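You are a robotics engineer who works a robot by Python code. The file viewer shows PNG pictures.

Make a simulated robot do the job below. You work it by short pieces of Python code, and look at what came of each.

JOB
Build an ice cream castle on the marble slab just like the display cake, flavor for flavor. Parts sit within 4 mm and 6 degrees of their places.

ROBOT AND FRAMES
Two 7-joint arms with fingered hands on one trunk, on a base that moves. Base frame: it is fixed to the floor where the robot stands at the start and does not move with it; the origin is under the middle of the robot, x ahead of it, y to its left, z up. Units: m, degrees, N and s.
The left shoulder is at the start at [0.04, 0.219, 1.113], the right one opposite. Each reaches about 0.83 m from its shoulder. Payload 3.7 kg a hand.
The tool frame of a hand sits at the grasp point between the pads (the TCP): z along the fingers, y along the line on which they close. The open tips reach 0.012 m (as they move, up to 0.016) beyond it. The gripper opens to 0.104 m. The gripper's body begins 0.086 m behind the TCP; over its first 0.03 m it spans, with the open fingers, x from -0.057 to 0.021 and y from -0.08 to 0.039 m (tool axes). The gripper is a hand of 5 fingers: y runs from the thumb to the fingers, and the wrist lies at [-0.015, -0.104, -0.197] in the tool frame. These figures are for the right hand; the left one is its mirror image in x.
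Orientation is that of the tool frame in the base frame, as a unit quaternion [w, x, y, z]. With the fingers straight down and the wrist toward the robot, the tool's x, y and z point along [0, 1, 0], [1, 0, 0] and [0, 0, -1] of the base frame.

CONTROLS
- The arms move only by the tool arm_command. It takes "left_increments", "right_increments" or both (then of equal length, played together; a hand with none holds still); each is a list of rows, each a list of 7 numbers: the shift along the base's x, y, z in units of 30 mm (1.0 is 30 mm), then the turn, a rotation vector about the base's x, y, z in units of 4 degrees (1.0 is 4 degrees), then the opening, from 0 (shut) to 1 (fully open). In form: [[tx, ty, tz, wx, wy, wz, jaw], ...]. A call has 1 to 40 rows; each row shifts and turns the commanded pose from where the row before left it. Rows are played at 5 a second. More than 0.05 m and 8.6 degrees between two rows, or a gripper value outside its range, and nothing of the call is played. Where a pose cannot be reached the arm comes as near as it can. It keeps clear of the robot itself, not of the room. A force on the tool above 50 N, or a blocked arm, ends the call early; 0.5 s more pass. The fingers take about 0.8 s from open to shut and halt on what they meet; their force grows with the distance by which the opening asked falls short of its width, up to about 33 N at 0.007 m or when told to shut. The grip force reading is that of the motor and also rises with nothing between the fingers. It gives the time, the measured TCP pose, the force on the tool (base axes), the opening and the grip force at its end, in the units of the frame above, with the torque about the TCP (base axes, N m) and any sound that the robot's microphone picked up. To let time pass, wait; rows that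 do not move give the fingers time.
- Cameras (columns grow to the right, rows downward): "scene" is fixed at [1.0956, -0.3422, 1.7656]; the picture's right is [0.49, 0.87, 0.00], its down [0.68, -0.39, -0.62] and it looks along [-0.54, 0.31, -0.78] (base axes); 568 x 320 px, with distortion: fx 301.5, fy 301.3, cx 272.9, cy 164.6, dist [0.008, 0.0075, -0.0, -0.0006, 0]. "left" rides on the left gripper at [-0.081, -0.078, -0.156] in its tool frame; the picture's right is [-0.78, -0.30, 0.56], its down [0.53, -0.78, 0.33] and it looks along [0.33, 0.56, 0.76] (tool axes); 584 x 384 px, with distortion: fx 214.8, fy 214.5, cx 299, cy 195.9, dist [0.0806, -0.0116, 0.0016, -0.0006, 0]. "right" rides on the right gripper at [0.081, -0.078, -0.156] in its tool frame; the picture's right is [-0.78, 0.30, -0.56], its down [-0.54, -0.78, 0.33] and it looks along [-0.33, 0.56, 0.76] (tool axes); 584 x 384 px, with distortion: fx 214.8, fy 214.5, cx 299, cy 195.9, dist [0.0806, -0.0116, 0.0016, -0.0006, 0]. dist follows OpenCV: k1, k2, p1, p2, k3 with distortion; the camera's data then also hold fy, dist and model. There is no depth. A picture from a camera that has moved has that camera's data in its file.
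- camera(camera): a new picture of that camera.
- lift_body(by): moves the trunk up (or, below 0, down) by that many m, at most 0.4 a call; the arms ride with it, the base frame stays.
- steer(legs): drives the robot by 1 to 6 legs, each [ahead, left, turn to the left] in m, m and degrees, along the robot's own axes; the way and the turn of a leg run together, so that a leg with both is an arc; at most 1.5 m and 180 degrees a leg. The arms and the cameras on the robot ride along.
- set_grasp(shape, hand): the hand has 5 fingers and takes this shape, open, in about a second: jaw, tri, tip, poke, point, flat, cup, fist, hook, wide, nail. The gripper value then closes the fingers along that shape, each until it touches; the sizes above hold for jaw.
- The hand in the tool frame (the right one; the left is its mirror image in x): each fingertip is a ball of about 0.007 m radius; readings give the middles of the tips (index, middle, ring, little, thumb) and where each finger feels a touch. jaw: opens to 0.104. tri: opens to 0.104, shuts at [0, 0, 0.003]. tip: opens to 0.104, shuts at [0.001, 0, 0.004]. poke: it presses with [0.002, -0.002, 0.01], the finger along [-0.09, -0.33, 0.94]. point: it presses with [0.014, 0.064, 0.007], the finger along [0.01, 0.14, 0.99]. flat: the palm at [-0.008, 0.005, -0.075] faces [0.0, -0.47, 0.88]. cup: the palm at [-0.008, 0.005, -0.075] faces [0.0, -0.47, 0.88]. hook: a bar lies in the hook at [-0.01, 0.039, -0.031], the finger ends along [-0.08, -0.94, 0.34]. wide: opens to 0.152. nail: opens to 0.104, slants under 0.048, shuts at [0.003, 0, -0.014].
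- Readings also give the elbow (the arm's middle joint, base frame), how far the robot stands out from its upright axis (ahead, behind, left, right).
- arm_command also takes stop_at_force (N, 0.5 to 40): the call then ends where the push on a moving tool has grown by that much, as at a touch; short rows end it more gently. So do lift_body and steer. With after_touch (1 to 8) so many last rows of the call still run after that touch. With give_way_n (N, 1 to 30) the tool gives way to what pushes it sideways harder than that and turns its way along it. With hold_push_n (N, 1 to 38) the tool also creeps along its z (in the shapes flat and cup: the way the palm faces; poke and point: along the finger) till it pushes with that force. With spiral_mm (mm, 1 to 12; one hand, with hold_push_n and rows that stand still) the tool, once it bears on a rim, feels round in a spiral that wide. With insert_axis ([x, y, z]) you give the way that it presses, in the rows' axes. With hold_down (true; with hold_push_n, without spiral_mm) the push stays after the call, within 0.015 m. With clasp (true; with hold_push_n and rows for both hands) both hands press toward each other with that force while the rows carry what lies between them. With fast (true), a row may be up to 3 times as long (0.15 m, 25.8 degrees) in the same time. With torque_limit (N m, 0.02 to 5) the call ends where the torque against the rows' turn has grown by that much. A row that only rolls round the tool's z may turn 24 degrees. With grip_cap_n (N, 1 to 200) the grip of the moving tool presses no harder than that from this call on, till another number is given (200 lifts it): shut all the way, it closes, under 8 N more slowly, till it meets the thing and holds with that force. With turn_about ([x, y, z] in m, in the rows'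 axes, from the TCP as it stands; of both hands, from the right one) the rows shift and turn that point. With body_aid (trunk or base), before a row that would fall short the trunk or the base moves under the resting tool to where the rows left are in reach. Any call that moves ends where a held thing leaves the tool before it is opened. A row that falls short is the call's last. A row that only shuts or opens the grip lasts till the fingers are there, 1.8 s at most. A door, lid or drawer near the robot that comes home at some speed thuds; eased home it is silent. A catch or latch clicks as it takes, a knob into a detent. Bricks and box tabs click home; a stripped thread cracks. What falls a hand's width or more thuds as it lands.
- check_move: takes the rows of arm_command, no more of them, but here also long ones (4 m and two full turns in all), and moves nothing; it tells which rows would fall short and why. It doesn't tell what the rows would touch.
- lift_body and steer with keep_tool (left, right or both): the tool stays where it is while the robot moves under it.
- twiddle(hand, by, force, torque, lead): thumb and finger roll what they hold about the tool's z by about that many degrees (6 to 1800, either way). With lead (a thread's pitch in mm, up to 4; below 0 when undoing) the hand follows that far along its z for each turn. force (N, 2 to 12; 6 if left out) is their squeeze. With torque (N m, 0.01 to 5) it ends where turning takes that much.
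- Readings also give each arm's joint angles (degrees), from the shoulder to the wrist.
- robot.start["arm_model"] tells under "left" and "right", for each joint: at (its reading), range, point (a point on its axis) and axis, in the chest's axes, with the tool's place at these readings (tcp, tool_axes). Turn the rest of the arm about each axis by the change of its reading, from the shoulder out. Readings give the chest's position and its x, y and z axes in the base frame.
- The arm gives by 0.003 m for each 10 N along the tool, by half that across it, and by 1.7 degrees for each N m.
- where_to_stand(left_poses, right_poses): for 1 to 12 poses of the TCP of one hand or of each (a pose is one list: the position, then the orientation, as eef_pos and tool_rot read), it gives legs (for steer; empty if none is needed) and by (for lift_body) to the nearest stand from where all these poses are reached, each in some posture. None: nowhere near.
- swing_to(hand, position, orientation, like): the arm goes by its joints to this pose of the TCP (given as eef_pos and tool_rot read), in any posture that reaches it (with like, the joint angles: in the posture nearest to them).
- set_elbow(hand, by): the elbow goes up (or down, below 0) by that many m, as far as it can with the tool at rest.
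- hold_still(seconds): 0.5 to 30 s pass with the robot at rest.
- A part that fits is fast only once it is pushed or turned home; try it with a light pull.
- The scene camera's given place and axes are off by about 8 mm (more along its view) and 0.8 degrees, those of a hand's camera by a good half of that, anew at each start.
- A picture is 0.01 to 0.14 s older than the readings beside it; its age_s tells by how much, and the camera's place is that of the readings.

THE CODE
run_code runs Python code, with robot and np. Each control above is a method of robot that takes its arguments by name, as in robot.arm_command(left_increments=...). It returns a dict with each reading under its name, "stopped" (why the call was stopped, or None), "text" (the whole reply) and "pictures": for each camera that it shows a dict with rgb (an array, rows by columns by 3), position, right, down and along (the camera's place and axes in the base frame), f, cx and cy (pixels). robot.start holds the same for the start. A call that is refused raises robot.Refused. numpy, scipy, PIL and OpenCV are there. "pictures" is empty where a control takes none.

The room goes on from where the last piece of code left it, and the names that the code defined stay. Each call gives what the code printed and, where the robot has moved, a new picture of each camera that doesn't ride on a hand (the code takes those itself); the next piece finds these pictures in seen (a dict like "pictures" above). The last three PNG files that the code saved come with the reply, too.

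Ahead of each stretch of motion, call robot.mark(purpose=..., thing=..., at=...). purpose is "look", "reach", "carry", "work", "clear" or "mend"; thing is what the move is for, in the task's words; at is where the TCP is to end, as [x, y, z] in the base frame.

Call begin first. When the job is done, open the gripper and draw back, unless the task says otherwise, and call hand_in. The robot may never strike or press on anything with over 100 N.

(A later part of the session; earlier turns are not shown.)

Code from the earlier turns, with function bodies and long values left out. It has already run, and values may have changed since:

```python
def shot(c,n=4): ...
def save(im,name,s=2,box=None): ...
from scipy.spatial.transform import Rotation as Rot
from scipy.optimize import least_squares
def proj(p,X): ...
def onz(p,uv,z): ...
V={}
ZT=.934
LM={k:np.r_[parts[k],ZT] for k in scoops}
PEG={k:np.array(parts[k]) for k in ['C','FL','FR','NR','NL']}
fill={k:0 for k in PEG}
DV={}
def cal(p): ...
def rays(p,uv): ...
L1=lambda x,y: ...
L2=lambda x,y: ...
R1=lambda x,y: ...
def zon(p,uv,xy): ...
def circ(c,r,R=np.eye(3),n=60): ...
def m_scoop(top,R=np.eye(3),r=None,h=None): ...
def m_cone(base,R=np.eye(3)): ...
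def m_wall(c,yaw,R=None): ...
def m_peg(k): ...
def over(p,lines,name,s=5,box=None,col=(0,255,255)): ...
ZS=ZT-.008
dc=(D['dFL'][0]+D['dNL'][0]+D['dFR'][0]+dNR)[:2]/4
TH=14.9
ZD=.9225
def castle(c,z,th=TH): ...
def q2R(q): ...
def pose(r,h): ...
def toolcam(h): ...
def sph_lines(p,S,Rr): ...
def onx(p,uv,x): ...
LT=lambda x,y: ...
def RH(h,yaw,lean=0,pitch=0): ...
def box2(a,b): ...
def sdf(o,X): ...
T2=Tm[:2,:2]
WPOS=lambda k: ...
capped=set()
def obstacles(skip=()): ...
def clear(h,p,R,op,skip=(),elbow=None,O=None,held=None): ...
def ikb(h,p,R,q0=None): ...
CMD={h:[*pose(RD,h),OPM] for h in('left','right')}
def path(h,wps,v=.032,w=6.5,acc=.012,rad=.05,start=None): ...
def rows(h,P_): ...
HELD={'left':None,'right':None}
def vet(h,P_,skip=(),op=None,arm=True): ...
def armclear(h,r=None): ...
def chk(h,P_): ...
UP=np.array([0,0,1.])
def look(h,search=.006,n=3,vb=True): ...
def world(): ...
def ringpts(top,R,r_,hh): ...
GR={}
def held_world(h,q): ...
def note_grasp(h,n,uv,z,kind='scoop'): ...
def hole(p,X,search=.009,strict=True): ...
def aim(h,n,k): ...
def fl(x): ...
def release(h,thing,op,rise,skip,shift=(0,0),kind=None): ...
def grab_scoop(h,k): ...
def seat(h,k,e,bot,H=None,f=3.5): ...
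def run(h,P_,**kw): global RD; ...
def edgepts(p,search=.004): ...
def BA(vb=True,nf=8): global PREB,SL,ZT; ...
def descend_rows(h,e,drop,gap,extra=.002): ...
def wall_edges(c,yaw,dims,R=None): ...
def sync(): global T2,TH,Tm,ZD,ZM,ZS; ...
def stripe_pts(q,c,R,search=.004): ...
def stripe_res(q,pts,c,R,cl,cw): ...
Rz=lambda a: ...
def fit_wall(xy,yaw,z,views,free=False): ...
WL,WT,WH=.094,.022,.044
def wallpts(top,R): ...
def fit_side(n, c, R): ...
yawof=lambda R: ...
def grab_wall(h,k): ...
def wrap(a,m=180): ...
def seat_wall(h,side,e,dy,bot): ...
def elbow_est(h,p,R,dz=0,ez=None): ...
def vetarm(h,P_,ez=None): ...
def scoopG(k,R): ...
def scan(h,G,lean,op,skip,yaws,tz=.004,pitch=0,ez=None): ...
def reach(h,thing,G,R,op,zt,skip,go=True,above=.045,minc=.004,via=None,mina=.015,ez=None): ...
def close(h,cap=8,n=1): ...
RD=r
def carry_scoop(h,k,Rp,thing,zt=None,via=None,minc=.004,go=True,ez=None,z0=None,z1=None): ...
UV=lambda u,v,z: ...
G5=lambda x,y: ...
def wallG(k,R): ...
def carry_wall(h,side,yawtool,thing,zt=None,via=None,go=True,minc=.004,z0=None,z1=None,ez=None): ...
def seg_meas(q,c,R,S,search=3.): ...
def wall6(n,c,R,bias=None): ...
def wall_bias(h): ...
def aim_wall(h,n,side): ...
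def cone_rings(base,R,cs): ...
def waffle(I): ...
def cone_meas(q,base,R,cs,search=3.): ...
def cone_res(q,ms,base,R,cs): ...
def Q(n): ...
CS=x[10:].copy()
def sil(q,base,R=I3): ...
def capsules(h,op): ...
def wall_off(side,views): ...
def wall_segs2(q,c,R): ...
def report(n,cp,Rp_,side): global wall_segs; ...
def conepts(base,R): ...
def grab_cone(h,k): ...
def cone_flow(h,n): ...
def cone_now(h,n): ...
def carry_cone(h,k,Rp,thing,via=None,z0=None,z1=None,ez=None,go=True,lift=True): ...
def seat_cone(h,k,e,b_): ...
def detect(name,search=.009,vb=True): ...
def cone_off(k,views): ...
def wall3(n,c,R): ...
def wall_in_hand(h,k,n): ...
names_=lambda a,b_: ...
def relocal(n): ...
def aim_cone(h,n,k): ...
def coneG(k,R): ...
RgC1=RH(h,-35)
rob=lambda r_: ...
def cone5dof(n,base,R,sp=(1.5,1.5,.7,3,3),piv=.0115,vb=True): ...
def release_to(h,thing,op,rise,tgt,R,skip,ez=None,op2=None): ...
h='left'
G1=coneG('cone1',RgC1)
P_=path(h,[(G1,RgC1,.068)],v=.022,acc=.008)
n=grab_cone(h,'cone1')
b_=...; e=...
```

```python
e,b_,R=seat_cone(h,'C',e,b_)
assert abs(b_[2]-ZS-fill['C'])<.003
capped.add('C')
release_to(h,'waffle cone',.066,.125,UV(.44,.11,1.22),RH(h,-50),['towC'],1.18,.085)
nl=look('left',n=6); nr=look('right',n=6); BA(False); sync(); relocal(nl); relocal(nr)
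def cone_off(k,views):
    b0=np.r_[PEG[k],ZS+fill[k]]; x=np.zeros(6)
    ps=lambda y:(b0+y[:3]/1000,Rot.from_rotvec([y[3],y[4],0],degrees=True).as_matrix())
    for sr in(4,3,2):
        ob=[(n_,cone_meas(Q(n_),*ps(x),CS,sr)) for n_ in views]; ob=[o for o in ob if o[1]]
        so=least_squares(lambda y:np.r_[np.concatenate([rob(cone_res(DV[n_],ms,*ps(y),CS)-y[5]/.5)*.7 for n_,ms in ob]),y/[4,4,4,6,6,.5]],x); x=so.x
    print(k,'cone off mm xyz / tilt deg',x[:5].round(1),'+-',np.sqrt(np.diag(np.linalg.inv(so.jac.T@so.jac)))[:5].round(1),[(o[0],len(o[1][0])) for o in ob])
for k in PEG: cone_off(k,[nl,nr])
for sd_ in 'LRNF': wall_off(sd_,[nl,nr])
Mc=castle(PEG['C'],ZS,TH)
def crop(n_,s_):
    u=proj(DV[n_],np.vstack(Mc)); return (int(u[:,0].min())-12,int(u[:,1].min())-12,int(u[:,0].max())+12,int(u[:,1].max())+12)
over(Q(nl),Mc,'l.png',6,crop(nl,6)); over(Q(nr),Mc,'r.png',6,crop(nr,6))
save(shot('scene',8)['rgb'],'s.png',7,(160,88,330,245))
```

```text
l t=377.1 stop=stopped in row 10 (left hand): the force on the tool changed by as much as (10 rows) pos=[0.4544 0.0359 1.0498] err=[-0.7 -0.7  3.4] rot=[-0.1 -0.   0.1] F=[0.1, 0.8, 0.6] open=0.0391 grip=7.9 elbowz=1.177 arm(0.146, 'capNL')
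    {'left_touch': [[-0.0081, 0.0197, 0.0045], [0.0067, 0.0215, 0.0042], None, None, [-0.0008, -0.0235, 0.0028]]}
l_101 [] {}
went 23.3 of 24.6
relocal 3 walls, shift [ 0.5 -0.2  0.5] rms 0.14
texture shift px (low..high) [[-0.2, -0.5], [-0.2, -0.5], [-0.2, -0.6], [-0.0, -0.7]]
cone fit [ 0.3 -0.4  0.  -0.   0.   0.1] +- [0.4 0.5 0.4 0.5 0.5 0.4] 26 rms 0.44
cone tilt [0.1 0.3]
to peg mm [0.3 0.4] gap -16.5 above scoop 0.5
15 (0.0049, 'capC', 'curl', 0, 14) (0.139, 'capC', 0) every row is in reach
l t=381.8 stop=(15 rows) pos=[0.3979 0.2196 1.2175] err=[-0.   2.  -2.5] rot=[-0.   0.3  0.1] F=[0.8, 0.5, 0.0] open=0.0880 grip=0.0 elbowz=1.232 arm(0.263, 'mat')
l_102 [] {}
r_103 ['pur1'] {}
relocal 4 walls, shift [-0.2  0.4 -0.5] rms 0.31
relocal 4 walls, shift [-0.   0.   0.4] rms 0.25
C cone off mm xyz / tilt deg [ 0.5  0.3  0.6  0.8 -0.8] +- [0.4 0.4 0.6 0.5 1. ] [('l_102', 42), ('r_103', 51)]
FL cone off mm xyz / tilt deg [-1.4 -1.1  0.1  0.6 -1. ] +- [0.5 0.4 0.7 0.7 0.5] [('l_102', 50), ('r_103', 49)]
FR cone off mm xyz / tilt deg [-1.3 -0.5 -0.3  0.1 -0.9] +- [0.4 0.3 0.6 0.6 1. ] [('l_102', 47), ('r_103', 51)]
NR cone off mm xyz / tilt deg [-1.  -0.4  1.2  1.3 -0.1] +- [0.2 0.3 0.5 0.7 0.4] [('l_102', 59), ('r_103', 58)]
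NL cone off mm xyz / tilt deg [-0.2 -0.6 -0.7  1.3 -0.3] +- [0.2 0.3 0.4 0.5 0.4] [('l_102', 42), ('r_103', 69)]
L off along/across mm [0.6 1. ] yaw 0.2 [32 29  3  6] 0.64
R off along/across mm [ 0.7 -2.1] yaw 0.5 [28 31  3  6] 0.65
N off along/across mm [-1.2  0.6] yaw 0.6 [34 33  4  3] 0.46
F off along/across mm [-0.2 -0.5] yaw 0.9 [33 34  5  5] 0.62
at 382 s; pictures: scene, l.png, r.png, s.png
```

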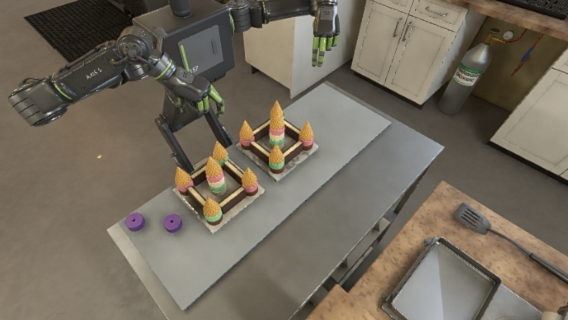

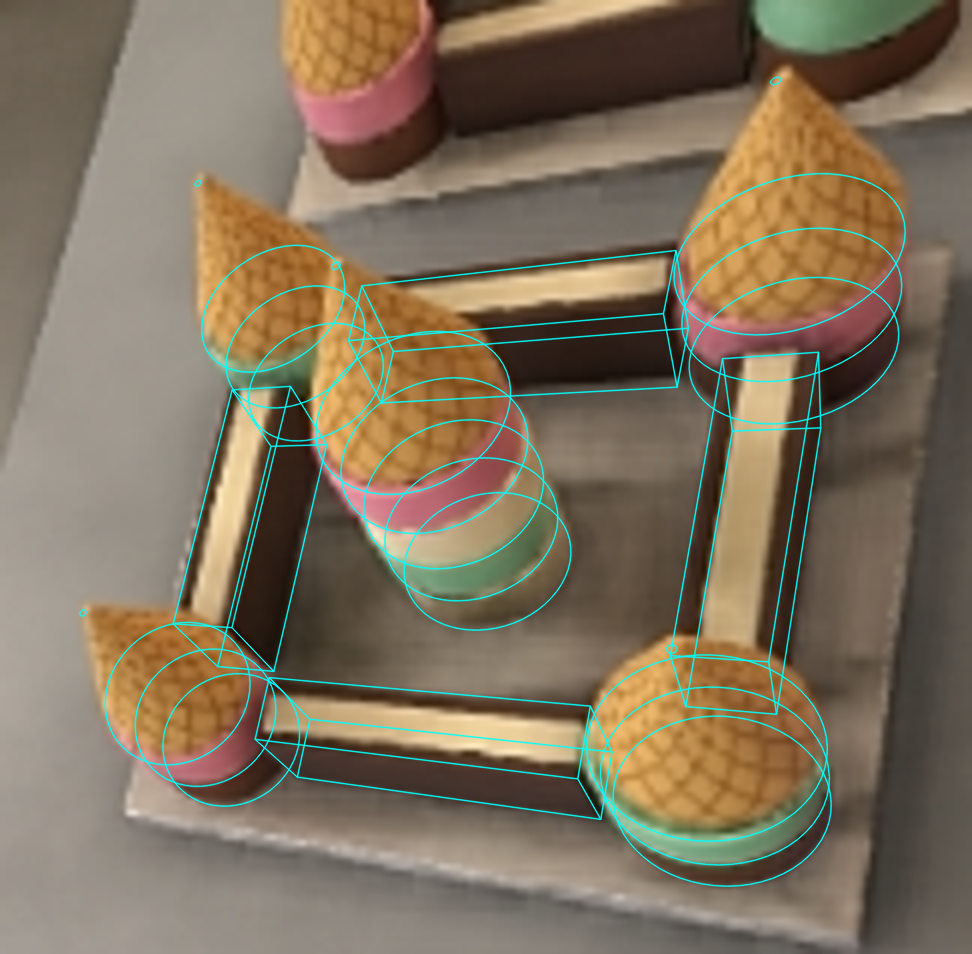

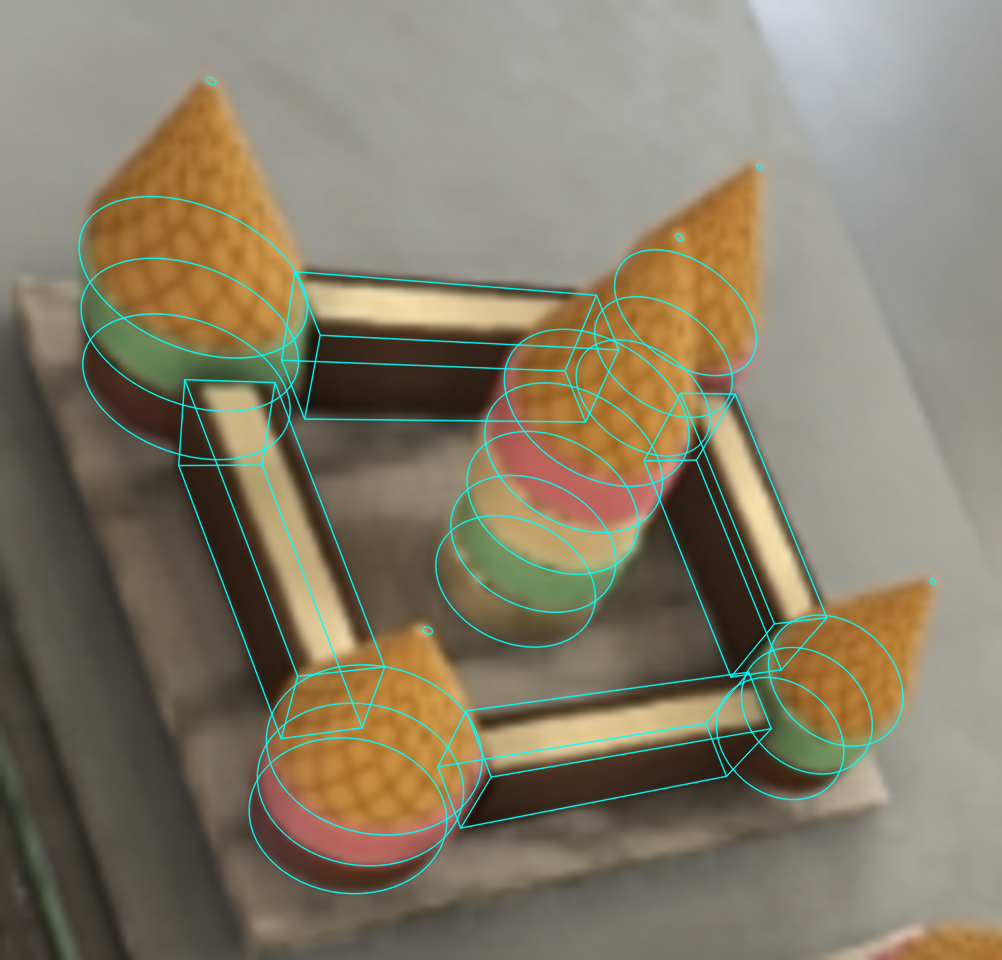

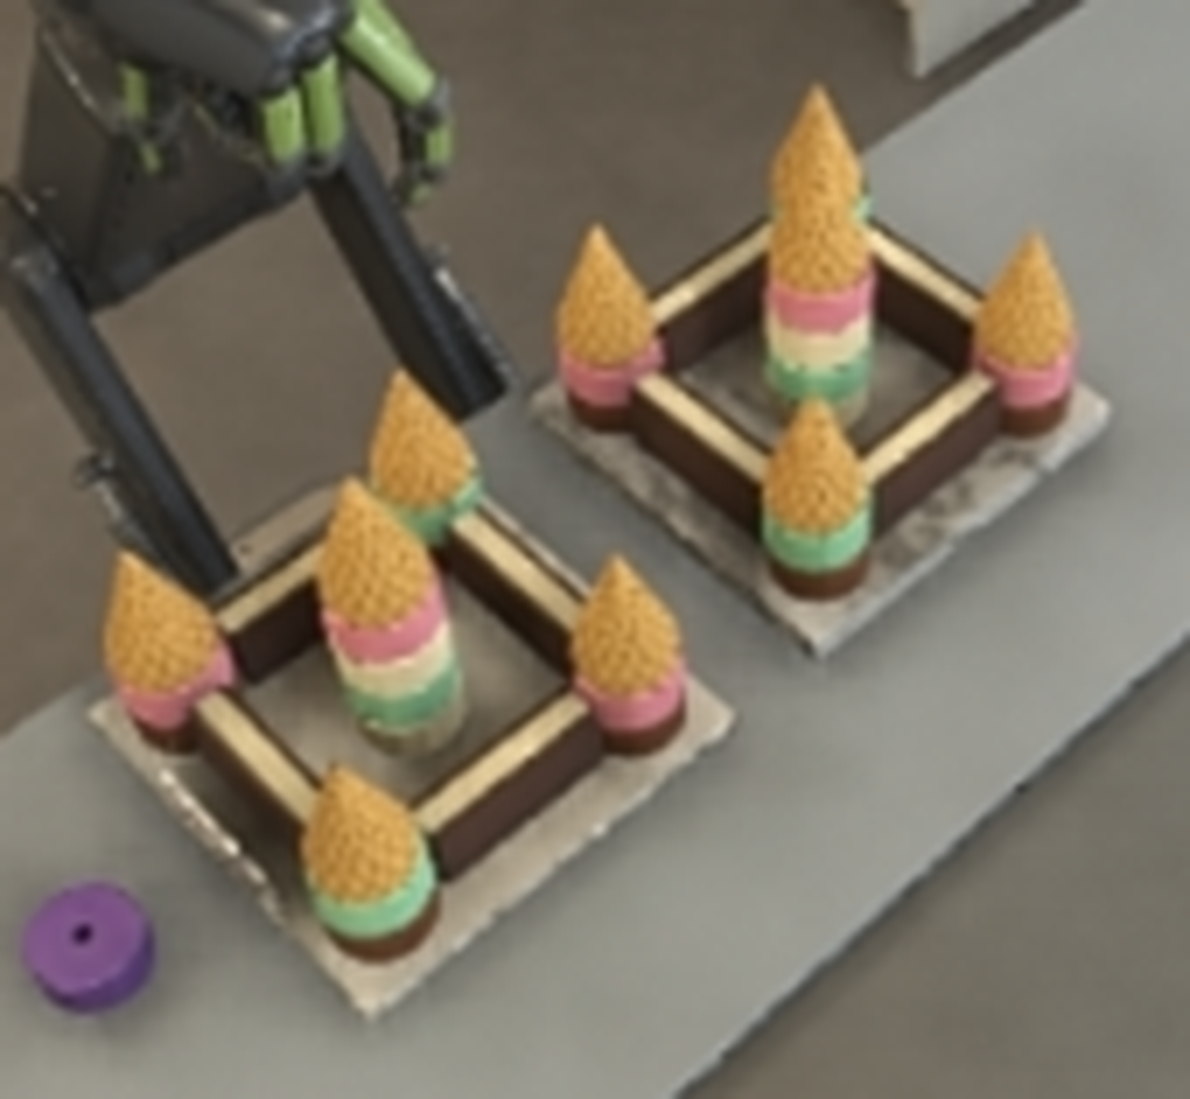

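```python
res_={}
for sd_ in 'LRNF':
    xy,yw=WPOS(sd_); xy=xy-PEG['C']+dc
    x,cnt,rms=fit_wall(xy,yw,ZD+WH,['l_26','l_30','l_34','l_76','l_80','r_97',nr,'r0','r2'],True); res_[sd_]=x; print(sd_,(T2.T@(x[:2]-dc)*1000).round(1),round(x[2]-yw,1),x[3].round(4),cnt,rms)
print('spacing mm',np.linalg.norm(res_['L'][:2]-res_['R'][:2])*1000,np.linalg.norm(res_['F'][:2]-res_['N'][:2])*1000)
now=dict(DV['sc'],rgb=shot('scene',8)['rgb'])
for k in('pur1','pur2'):
    hh=hole(now,LM[k]); print(k,'moved mm',((onz(now,hh[0],ZT)-LM[k])*1000).round(1))
print(RD['left_opening'],RD['right_opening'],RD['left_eef_pos'],RD['right_eef_pos'])
```

```text
L [-1.5 75.9] -0.0 0.9622 [153 153  27  24] 0.54
R [ -0.  -74.2] -0.3 0.9622 [48 53  3 17] 0.71
N [-76.7   0.7] 0.1 0.9628 [85 91  8 21] 0.46
F [73.2  0.4] 0.1 0.9621 [133 134  12  25] 0.62
spacing mm 150.06643191999478 149.86273083318451
pur1 moved mm [-0.3 -0.1  0. ]
pur2 moved mm [0.6 0.2 0. ]
0.088 0.0816 [0.3979, 0.2196, 1.2175] [0.4558, -0.201, 1.2085]
at 382 s; pictures: none, as the robot has not moved
```

Request:
hand_in()

```text
Handed in.
```

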